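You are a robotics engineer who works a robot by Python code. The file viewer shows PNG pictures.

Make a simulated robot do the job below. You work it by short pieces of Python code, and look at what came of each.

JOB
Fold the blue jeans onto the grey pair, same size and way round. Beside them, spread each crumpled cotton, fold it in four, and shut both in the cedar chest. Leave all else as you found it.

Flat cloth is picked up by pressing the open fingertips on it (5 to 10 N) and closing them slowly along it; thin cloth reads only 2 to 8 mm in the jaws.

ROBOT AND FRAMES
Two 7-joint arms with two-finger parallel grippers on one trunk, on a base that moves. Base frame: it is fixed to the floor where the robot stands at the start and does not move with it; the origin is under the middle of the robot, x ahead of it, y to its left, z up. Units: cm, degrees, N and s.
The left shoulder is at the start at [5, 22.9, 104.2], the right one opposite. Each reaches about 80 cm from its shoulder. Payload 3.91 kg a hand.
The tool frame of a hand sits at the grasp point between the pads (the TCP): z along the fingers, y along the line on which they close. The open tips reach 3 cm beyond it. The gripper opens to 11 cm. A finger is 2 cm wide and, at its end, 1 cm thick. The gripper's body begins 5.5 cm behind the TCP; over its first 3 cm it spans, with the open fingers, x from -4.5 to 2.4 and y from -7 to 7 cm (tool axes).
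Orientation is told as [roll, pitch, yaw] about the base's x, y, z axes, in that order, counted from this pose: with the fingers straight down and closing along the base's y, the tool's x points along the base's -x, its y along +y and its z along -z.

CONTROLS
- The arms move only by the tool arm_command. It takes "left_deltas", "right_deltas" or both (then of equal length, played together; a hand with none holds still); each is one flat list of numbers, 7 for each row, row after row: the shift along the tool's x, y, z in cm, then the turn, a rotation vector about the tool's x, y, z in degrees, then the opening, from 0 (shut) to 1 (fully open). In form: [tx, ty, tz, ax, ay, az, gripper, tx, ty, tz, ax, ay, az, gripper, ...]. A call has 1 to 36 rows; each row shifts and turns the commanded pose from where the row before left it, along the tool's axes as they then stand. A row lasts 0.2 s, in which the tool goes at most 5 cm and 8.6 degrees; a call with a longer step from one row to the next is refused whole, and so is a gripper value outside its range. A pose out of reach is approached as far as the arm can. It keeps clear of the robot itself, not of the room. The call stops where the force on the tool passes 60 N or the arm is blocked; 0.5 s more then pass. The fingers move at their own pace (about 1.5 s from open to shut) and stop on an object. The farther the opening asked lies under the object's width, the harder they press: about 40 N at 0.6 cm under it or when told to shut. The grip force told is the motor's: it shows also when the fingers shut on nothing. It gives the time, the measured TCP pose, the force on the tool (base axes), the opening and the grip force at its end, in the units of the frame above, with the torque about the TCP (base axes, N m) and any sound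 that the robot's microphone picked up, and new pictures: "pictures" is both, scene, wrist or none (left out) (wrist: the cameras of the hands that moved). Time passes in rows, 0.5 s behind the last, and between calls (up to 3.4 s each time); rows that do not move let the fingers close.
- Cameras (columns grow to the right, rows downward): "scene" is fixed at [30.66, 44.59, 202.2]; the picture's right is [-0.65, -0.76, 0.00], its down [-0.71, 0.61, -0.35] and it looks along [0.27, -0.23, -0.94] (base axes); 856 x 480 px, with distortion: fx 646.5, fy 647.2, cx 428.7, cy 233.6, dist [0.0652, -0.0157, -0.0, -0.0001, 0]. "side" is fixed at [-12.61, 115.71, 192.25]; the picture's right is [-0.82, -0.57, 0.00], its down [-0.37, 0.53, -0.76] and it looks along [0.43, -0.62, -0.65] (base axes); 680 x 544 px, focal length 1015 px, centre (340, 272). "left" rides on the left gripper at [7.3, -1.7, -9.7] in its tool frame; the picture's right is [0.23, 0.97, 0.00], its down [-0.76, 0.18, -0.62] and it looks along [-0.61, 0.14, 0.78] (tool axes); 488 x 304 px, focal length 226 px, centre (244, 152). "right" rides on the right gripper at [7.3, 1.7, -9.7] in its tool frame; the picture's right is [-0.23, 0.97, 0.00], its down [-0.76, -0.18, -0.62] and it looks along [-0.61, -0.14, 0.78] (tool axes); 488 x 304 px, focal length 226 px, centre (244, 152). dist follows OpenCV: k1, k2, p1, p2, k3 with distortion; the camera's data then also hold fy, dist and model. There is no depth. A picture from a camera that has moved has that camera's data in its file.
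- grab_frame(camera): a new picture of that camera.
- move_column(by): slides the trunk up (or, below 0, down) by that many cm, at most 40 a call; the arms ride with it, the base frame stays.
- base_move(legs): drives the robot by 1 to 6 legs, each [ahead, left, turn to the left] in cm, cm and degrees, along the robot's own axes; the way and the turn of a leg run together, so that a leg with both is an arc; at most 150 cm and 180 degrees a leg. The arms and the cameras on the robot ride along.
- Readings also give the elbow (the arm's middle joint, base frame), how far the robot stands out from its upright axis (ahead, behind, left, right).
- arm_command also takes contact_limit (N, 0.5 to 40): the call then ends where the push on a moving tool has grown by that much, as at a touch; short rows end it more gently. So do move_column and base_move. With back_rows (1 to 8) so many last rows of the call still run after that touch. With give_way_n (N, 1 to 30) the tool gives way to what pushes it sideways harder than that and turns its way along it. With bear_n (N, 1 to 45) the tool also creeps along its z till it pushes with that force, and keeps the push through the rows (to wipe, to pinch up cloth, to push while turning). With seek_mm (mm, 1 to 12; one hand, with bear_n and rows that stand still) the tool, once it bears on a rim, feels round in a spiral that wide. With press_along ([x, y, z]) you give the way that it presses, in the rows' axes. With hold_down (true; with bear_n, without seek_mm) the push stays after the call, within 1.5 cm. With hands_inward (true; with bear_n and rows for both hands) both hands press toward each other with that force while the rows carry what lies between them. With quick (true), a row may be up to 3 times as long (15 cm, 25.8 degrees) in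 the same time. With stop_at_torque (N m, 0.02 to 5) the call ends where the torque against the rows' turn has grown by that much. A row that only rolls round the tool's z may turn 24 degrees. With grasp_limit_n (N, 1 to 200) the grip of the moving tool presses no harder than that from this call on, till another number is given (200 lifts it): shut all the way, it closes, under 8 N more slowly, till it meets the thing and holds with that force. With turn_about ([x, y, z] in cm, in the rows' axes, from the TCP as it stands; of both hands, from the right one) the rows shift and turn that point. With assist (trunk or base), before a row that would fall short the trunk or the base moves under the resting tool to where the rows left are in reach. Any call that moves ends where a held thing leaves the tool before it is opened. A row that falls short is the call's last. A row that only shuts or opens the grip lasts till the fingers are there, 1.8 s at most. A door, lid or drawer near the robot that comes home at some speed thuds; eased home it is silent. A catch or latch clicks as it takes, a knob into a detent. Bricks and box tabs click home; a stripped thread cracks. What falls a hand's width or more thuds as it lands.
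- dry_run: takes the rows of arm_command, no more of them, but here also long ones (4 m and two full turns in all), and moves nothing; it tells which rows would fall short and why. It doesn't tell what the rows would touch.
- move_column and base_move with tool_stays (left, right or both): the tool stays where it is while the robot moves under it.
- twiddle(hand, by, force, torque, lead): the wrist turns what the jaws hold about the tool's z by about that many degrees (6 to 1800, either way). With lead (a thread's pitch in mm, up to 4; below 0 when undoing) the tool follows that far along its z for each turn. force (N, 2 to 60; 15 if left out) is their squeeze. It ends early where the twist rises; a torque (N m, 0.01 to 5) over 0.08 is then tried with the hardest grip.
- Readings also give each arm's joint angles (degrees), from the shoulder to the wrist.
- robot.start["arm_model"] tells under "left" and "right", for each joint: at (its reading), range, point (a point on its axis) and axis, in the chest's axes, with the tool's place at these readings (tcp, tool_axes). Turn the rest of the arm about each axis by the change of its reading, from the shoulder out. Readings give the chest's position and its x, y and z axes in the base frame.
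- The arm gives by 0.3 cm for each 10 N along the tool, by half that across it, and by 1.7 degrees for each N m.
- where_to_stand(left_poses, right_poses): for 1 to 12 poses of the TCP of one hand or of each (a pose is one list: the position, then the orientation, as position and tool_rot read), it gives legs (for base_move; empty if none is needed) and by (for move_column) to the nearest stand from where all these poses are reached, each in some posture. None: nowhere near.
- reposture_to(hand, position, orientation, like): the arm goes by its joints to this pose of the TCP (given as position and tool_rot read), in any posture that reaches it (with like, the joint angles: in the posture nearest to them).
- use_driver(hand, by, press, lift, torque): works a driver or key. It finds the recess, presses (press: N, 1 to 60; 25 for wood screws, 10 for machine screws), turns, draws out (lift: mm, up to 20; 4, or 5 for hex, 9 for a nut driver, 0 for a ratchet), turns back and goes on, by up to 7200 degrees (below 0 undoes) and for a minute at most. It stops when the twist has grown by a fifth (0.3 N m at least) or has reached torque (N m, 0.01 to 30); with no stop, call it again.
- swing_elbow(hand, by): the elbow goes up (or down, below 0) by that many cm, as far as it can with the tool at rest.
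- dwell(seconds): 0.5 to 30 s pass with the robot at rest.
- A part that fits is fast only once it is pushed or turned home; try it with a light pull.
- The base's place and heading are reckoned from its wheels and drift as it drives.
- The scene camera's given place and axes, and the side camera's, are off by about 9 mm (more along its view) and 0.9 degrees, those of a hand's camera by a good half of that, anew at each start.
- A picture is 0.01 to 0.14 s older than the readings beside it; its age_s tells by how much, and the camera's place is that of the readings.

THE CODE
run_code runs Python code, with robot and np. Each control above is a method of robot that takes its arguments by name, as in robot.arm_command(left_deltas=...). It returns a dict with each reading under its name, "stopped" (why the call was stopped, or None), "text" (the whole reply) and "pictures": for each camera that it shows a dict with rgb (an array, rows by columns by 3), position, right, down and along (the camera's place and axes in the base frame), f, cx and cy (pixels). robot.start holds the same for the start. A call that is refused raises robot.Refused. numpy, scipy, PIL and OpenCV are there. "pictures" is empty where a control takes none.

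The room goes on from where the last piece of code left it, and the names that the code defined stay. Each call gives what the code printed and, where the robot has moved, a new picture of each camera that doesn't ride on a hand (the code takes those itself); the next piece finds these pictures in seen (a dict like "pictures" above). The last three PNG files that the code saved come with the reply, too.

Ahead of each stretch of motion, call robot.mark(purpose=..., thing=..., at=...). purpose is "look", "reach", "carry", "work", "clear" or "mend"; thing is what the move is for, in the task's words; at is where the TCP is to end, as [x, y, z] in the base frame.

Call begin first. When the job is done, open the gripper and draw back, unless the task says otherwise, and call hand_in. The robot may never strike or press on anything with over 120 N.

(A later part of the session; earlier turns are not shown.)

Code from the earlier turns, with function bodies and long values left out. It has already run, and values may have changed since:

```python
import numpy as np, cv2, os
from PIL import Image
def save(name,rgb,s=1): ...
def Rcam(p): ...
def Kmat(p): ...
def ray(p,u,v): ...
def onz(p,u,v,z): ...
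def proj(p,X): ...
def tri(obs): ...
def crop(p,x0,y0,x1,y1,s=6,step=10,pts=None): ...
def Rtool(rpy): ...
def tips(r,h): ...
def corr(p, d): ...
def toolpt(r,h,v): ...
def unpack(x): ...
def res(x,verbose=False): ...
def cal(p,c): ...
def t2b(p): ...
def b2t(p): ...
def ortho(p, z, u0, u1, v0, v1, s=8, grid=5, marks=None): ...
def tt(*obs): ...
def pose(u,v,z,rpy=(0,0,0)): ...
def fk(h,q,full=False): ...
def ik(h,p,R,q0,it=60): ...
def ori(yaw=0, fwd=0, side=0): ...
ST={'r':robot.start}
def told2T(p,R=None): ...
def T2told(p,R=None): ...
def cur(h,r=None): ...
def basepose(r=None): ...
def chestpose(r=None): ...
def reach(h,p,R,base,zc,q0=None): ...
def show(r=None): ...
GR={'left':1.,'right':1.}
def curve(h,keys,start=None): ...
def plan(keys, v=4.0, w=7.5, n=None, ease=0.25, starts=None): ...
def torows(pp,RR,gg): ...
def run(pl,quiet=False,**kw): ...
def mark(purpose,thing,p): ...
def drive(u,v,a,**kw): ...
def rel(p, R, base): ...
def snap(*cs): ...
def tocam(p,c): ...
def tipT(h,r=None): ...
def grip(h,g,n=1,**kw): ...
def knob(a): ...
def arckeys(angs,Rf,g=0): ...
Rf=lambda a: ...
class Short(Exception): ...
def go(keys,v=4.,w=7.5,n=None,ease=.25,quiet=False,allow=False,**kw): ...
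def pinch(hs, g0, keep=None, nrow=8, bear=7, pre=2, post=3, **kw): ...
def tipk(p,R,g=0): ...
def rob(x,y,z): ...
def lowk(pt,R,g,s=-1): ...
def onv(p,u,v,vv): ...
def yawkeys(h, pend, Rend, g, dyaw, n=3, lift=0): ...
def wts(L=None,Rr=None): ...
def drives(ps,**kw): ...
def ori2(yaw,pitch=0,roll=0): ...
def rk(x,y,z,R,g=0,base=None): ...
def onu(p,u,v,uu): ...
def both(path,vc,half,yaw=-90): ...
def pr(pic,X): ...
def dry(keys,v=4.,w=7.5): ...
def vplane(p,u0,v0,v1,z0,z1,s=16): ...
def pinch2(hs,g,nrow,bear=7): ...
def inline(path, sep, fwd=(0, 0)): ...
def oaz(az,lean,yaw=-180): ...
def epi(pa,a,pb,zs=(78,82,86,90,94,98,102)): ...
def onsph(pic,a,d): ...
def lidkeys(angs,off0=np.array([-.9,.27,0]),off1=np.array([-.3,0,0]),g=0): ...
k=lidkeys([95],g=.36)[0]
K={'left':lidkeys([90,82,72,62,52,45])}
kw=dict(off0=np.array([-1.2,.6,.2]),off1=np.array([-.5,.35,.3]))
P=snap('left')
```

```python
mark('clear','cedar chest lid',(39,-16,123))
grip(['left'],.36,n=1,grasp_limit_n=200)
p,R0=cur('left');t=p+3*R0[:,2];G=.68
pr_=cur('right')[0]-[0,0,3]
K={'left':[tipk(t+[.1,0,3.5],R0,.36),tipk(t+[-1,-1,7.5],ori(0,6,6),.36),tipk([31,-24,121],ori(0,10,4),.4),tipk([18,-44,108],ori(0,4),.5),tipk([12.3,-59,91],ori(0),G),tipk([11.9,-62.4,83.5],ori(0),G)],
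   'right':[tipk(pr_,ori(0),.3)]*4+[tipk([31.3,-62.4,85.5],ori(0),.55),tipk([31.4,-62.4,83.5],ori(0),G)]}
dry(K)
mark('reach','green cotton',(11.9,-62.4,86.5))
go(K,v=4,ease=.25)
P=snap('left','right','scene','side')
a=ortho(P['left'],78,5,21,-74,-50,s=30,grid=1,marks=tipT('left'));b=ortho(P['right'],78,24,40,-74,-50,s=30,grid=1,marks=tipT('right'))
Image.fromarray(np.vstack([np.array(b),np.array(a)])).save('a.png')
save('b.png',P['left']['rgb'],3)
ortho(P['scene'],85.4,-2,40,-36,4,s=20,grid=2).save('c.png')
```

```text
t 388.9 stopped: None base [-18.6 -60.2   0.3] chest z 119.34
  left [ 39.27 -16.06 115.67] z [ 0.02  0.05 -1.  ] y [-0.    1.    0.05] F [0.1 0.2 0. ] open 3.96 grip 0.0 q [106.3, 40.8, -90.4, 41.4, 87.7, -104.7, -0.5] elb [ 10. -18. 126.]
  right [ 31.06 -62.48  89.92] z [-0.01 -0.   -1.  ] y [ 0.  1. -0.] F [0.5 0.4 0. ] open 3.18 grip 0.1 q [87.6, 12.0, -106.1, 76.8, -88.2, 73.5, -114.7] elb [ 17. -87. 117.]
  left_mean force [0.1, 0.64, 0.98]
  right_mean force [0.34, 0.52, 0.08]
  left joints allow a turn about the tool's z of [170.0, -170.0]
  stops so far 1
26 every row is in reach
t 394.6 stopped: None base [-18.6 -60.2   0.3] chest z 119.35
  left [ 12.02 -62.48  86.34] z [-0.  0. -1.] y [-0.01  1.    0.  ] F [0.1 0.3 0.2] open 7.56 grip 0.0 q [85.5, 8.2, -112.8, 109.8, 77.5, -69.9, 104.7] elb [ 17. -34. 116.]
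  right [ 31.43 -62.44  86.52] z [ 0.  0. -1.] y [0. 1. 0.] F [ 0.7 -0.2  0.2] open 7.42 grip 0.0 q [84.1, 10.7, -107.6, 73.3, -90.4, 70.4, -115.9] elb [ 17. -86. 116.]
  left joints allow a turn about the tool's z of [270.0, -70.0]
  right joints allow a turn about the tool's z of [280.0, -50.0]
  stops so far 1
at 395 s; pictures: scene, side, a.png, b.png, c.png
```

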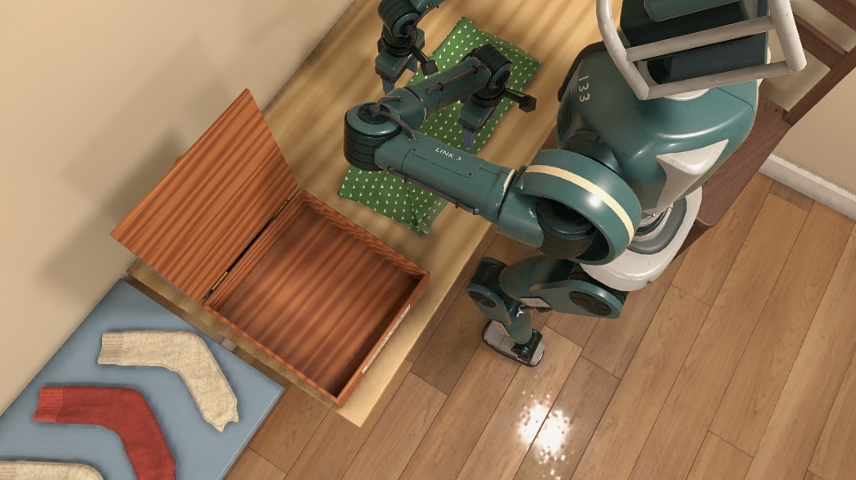

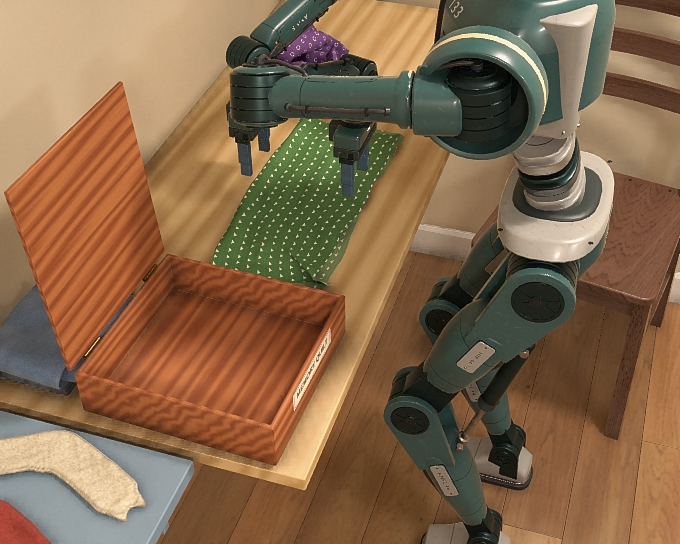

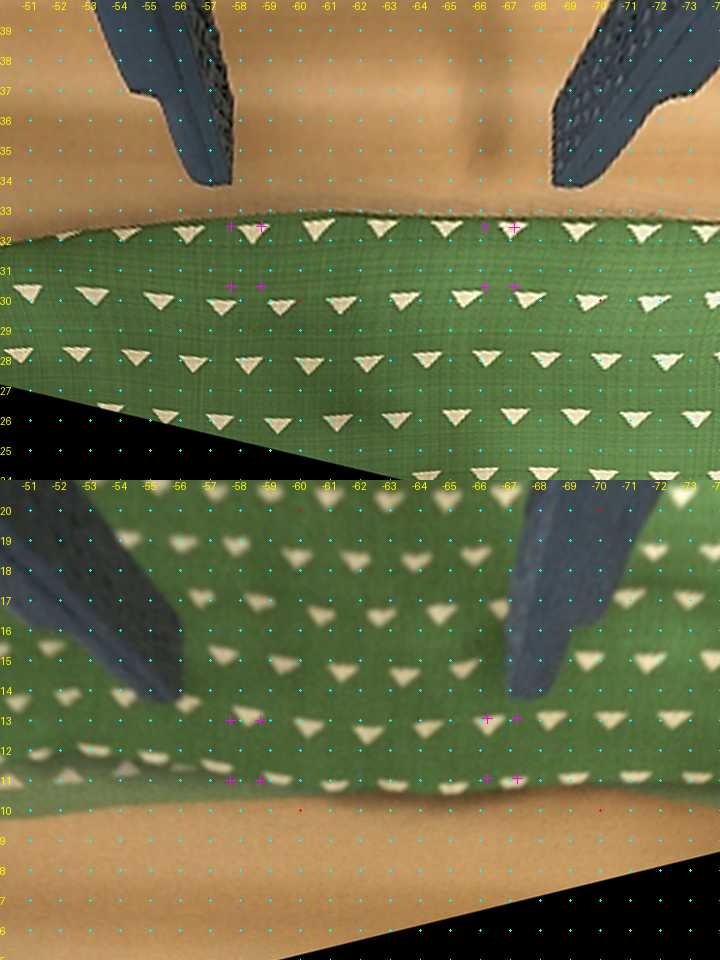

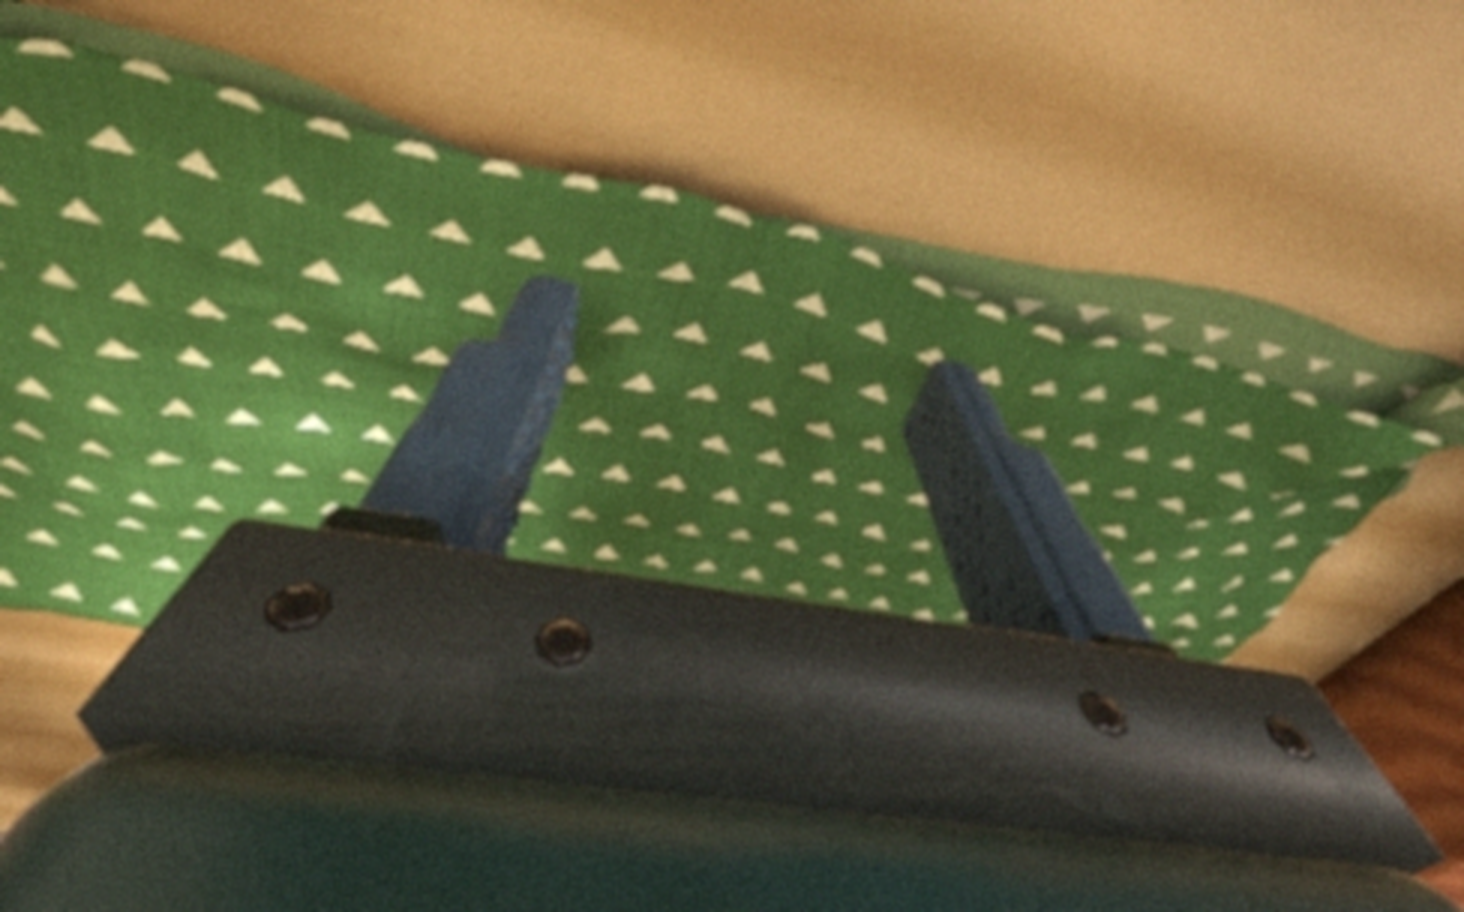

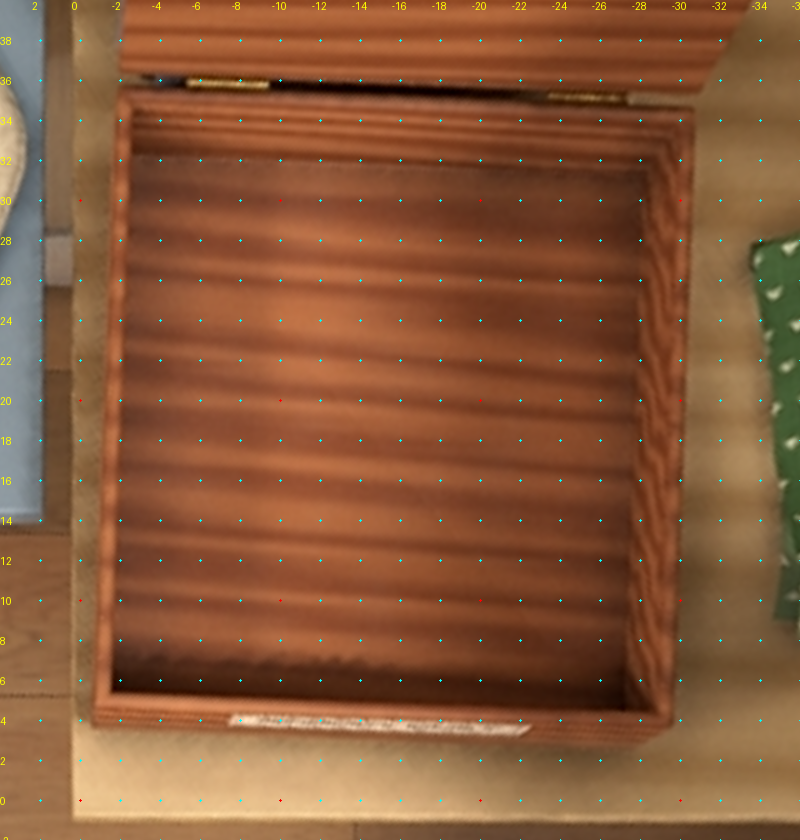

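```python
go({'left':[tipk([11.8,-62.4,80.5],ori(0),G),tipk([11.75,-62.4,78.6],ori(0),G)],'right':[tipk([31.3,-62.4,80.8],ori(0),G),tipk([31.3,-62.4,78.9],ori(0),G)]},v=2,ease=.35,quiet=True)
mark('work','green cotton',(11.8,-62.4,81.2))
def gather(hs,g0,g1,nrow,bear=7):
    rows=[[0,0,0,0,0,0,g0]]*2+[[0,0,0,0,0,0,g0+(g1-g0)*(i+1)/nrow] for i in range(nrow)]
    r=robot.arm_command(**{h+'_deltas':[float(x) for x in np.ravel(rows)] for h in hs},bear_n=bear);ST['r']=r
    for h in hs: GR[h]=g1
    show(r);return r
r=gather(['left','right'],G,.16,8)
P=snap('left','right','scene','side')
save('b.png',np.hstack([P['left']['rgb'],P['right']['rgb']]),2)
crop(P['left'],180,40,330,170,s=8,step=20).save('a.png')
```

```text
t 400.7 stopped: None base [-18.6 -60.2   0.3] chest z 119.26
  left [ 11.74 -62.44  80.98] z [ 0.01 -0.   -1.  ] y [ 0.01  1.   -0.  ] F [0.3 0.9 8.1] open 1.76 grip 0.1 q [80.1, 6.4, -117.8, 105.1, 71.0, -65.4, 104.7] elb [ 17. -35. 113.]
  right [ 31.29 -62.34  81.35] z [-0. -0. -1.] y [-0.01  1.   -0.  ] F [-0.6  0.1  6.1] open 1.84 grip 0.1 q [78.5, 8.1, -109.5, 67.4, -92.9, 66.5, -118.0] elb [ 17. -85. 112.]
  left_mean force [0.27, 0.08, 5.2]
  right_mean force [0.1, 0.09, 6.27]
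  left joints allow a turn about the tool's z of [280.0, -110.0]
  right joints allow a turn about the tool's z of [290.0, -50.0]
  stops so far 1
at 401 s; pictures: scene, side, b.png, a.png
```

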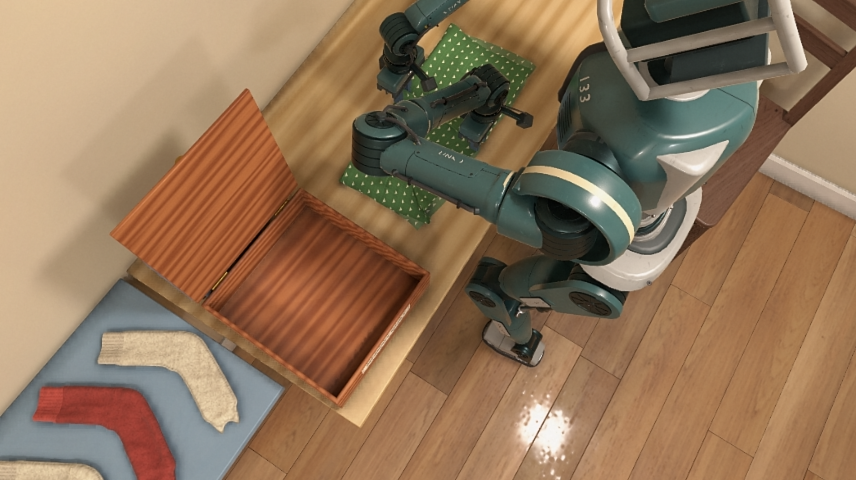

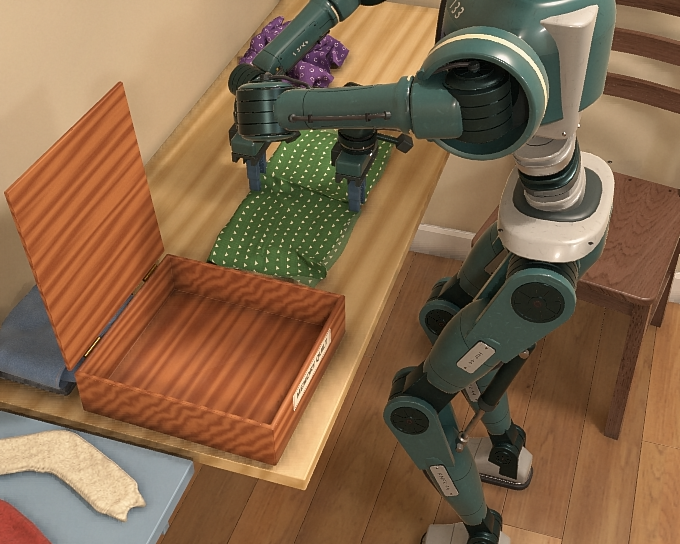

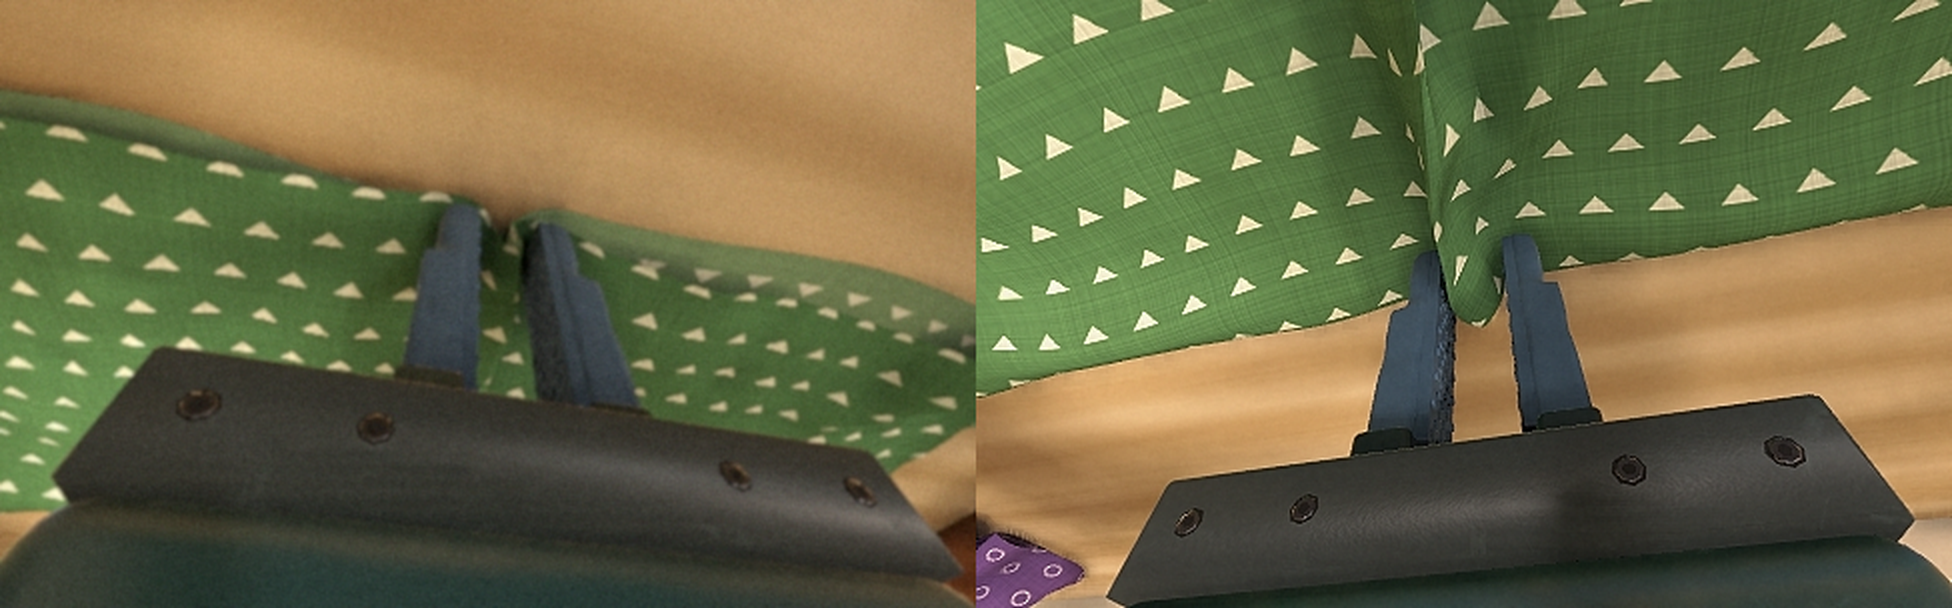

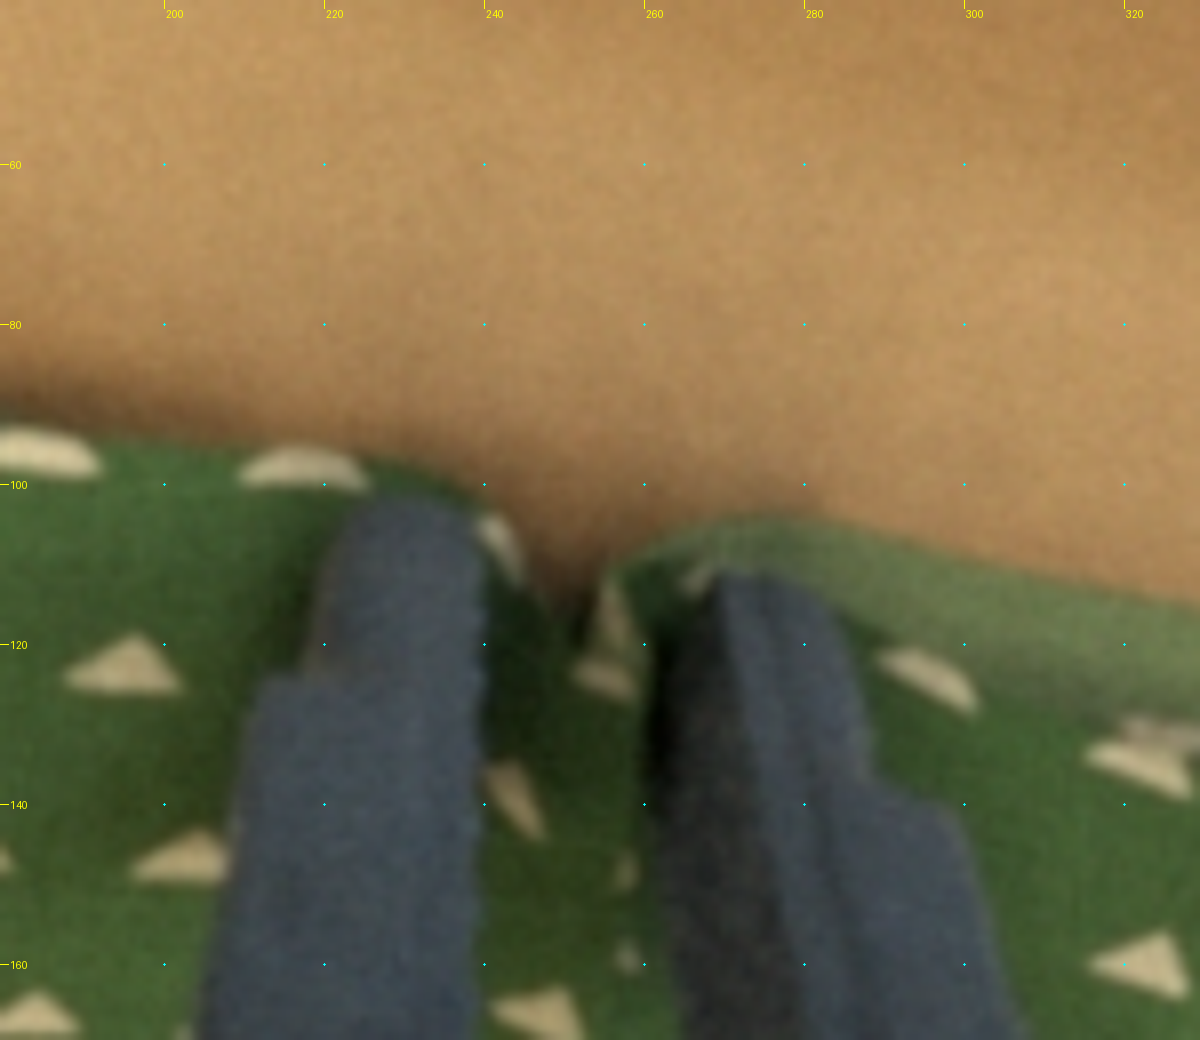

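```python
r=robot.arm_command(left_deltas=[0,0,-.2,0,0,0,.16, 0,0,0,0,0,0,0, 0,0,0,0,0,0,0],right_deltas=[0,0,-.15,0,0,0,.16, 0,0,0,0,0,0,0, 0,0,0,0,0,0,0]);ST['r']=r;show(r);GR['left']=GR['right']=0.
P=snap('left','right')
save('b.png',np.hstack([P['left']['rgb'],P['right']['rgb']]),2)
crop(P['left'],180,40,330,170,s=8,step=20).save('a.png')
```

```text
t 406.3 stopped: None base [-18.6 -60.2   0.3] chest z 119.25
  left [ 11.71 -62.36  81.03] z [ 0. -0. -1.] y [ 0.01  1.   -0.  ] F [ 1.4 -0.4  2.8] open 0.22 grip 16.5 q [80.1, 6.7, -117.7, 105.2, 71.4, -65.5, 104.3] elb [ 17. -35. 113.]
  right [ 31.26 -62.3   81.36] z [-0.   -0.01 -1.  ] y [-0.01  1.   -0.01] F [-1.4  0.5  4.7] open 0.76 grip 7.2 q [78.5, 8.0, -109.5, 67.4, -92.9, 66.6, -117.9] elb [ 17. -85. 112.]
  left_mean force [1.5, -0.22, 2.8]
  right_mean force [-1.29, -0.01, 4.79]
  left joints allow a turn about the tool's z of [280.0, -110.0]
  right joints allow a turn about the tool's z of [290.0, -50.0]
  stops so far 1
at 406 s; pictures: scene, side, b.png, a.png
```

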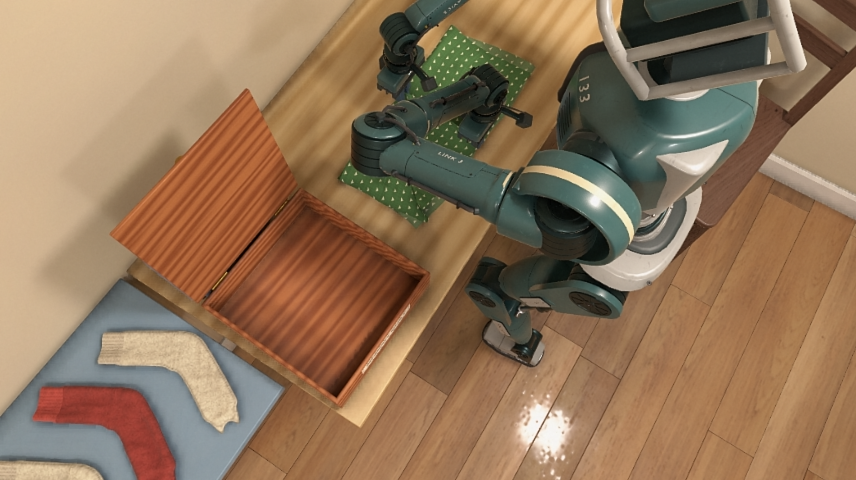

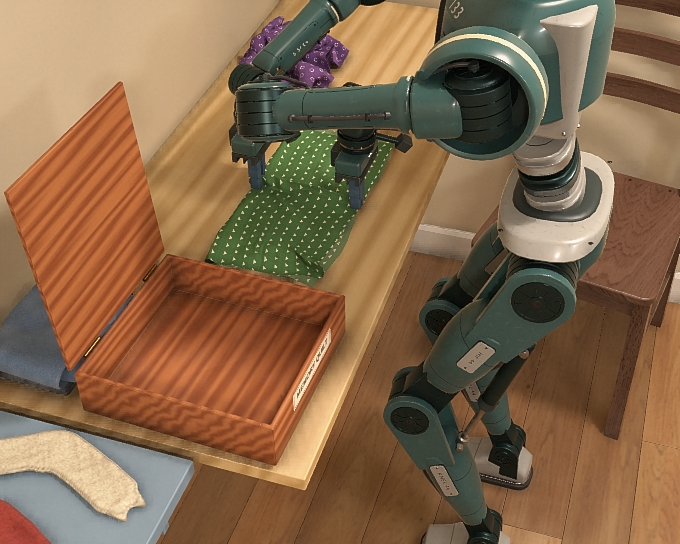

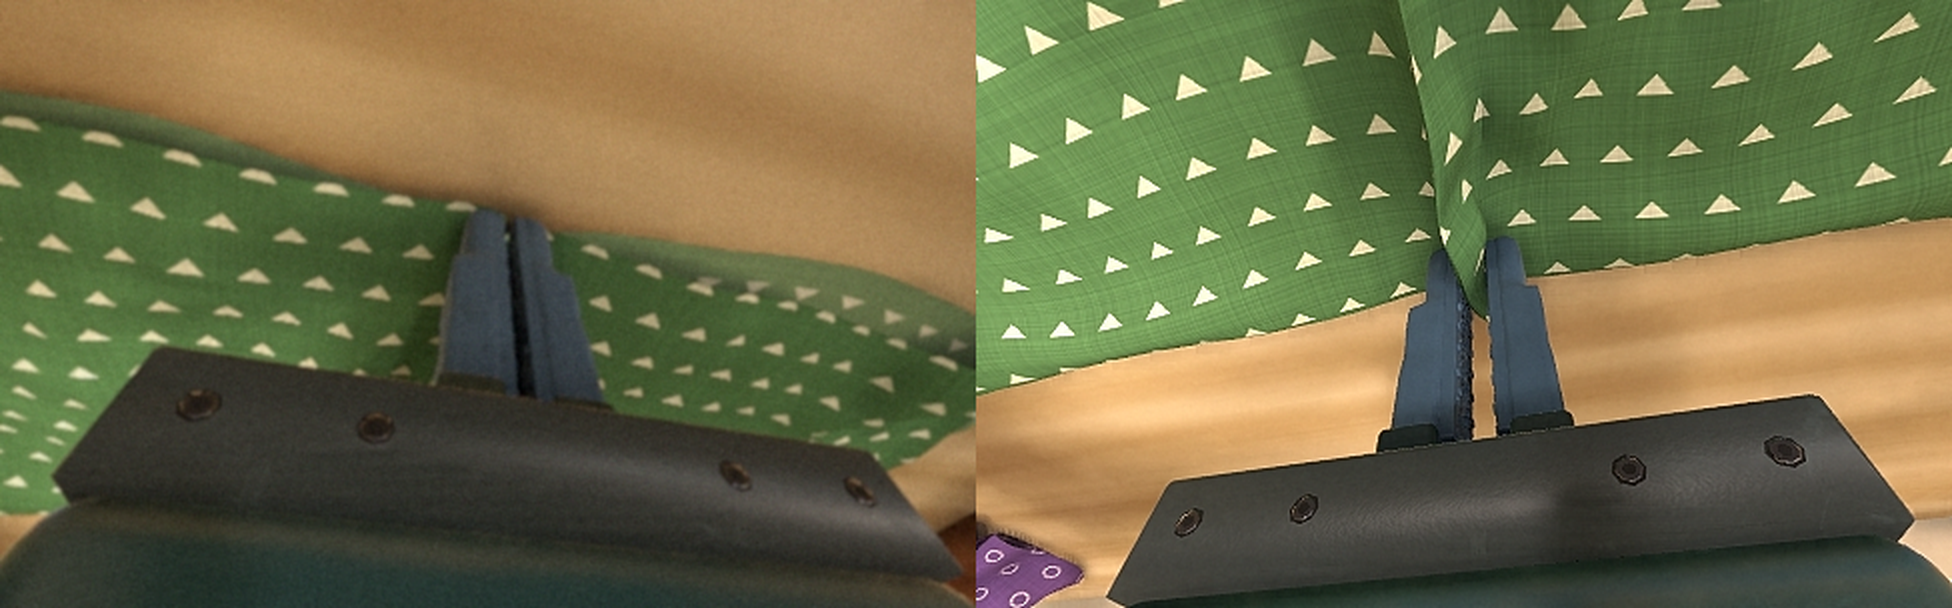

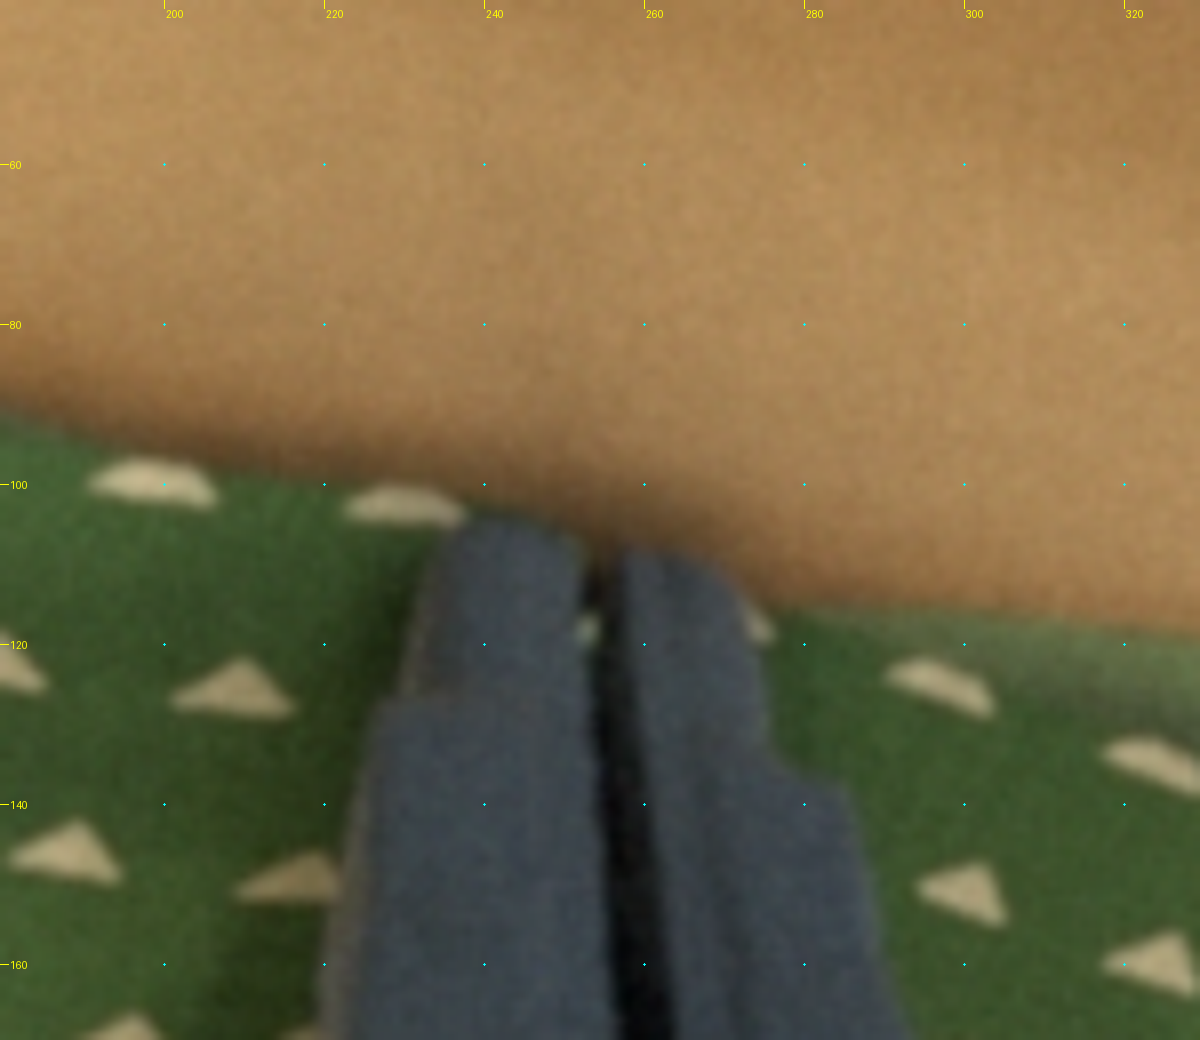

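```python
r=robot.arm_command(right_deltas=[.3,0,-.25,0,0,0,.13, 0,0,0,0,0,0,.13, 0,0,0,0,0,0,0, 0,0,0,0,0,0,0]);ST['r']=r;show(r)
P=snap('left','right')
save('b.png',np.hstack([P['left']['rgb'],P['right']['rgb']]),2)
```

```text
t 412.1 stopped: None base [-18.6 -60.2   0.3] chest z 119.26
  left [ 11.71 -62.36  81.03] z [ 0.  0. -1.] y [0.01 1.   0.  ] F [ 1.  -0.3  3.1] open 0.22 grip 15.7 q [80.1, 6.7, -117.7, 105.2, 71.5, -65.5, 104.3] elb [ 17. -35. 113.]
  right [ 30.93 -62.39  81.42] z [-0.   -0.01 -1.  ] y [-0.01  1.   -0.01] F [0.  0.4 1. ] open 0.32 grip 17.0 q [78.8, 8.5, -109.6, 68.7, -93.1, 66.6, -117.1] elb [ 17. -85. 113.]
  left_mean force [1.1, -0.23, 3.07]
  right_mean force [-0.14, 0.42, 1.06]
  right joints allow a turn about the tool's z of [290.0, -50.0]
  stops so far 1
at 412 s; pictures: scene, side, b.png
```

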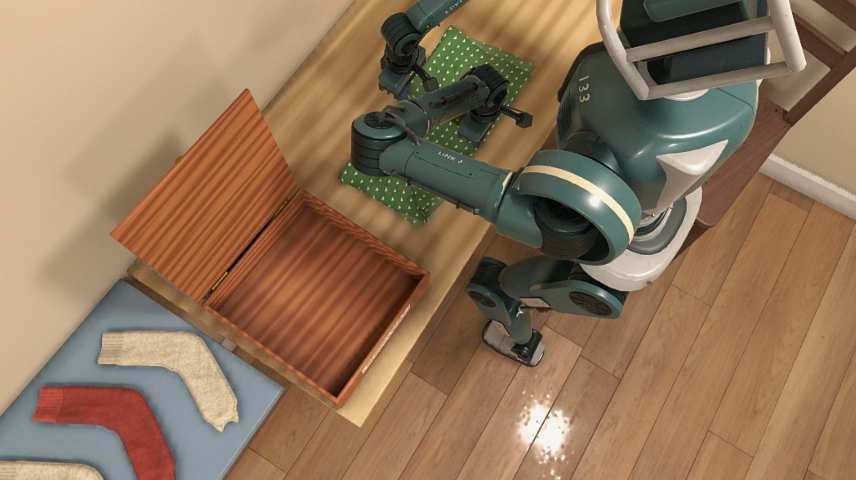

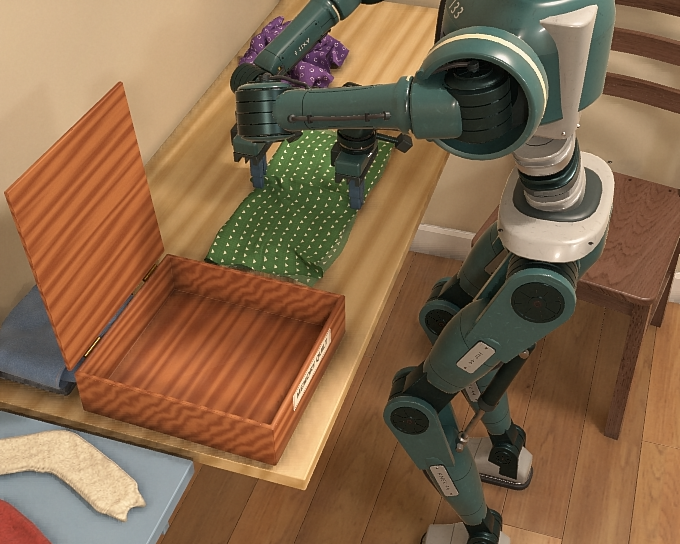

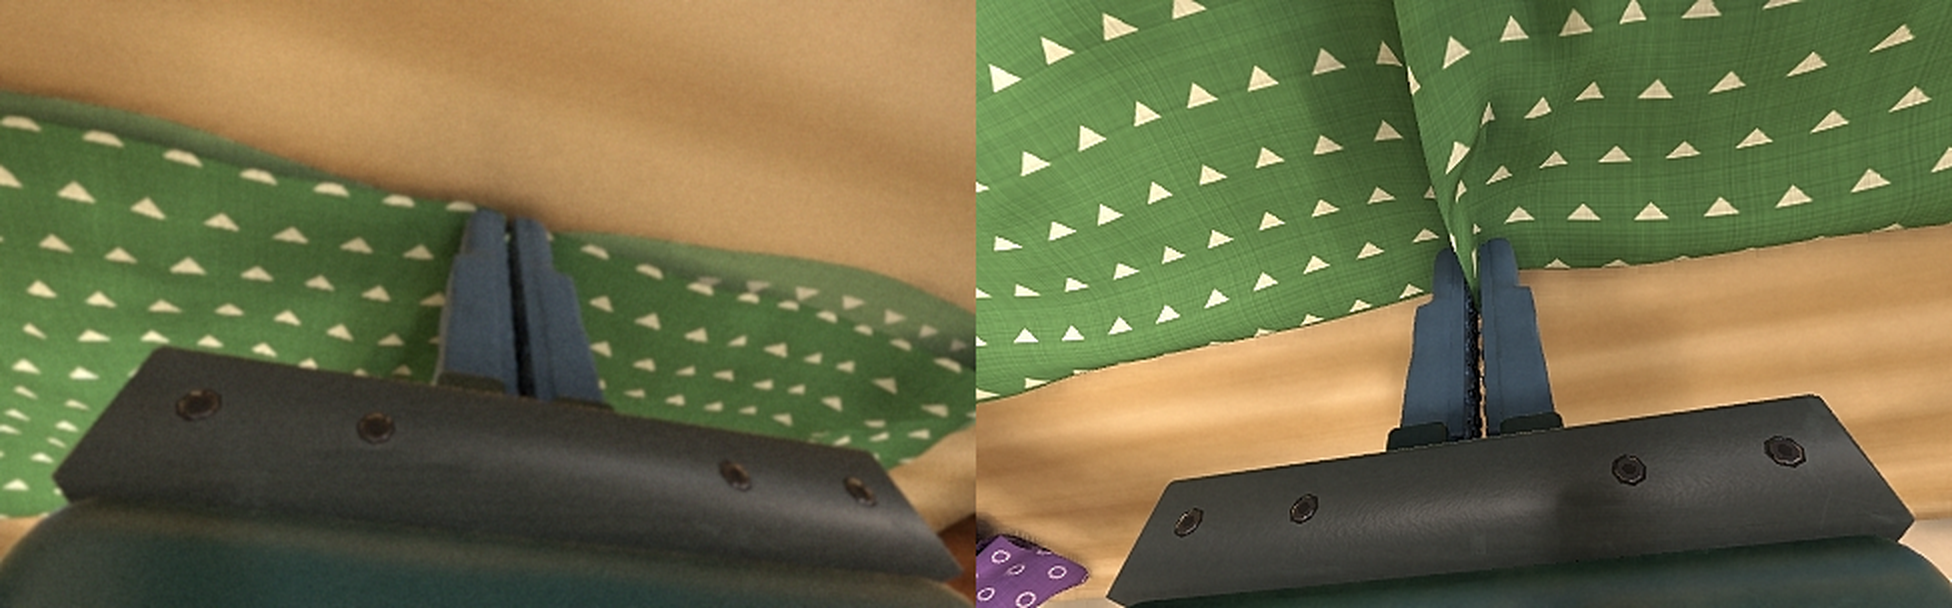

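```python
mark('work','green cotton',(12,-62.4,88))
go({'left':[tipk([11.9,-62.4,85],ori(0))],'right':[tipk([30.9,-62.4,85.3],ori(0))]},v=1.6,ease=.3)
P=snap('left','right','scene','side')
save('b.png',np.hstack([P['left']['rgb'],P['right']['rgb']]),2)
crop(P['side'],220,120,420,290,s=6,step=20).save('a.png')
crop(P['scene'],400,50,560,230,s=6,step=20).save('c.png')
```

```text
t 413.8 stopped: None base [-18.6 -60.2   0.3] chest z 119.29
  left [ 11.91 -62.41  87.89] z [-0. -0. -1.] y [-0.01  1.   -0.  ] F [0.3 0.1 0.1] open 0.22 grip 16.2 q [87.5, 8.8, -111.7, 111.6, 79.2, -70.4, 105.0] elb [ 17. -34. 117.]
  right [ 30.9  -62.43  88.29] z [ 0. -0. -1.] y [ 0.  1. -0.] F [-0.1 -0.2  0.1] open 0.32 grip 16.8 q [85.8, 11.8, -106.5, 76.6, -90.3, 72.1, -114.0] elb [ 17. -87. 116.]
  left joints allow a turn about the tool's z of [270.0, -70.0]
  right joints allow a turn about the tool's z of [280.0, -50.0]
  stops so far 1
at 414 s; pictures: scene, side, b.png, a.png, c.png
```

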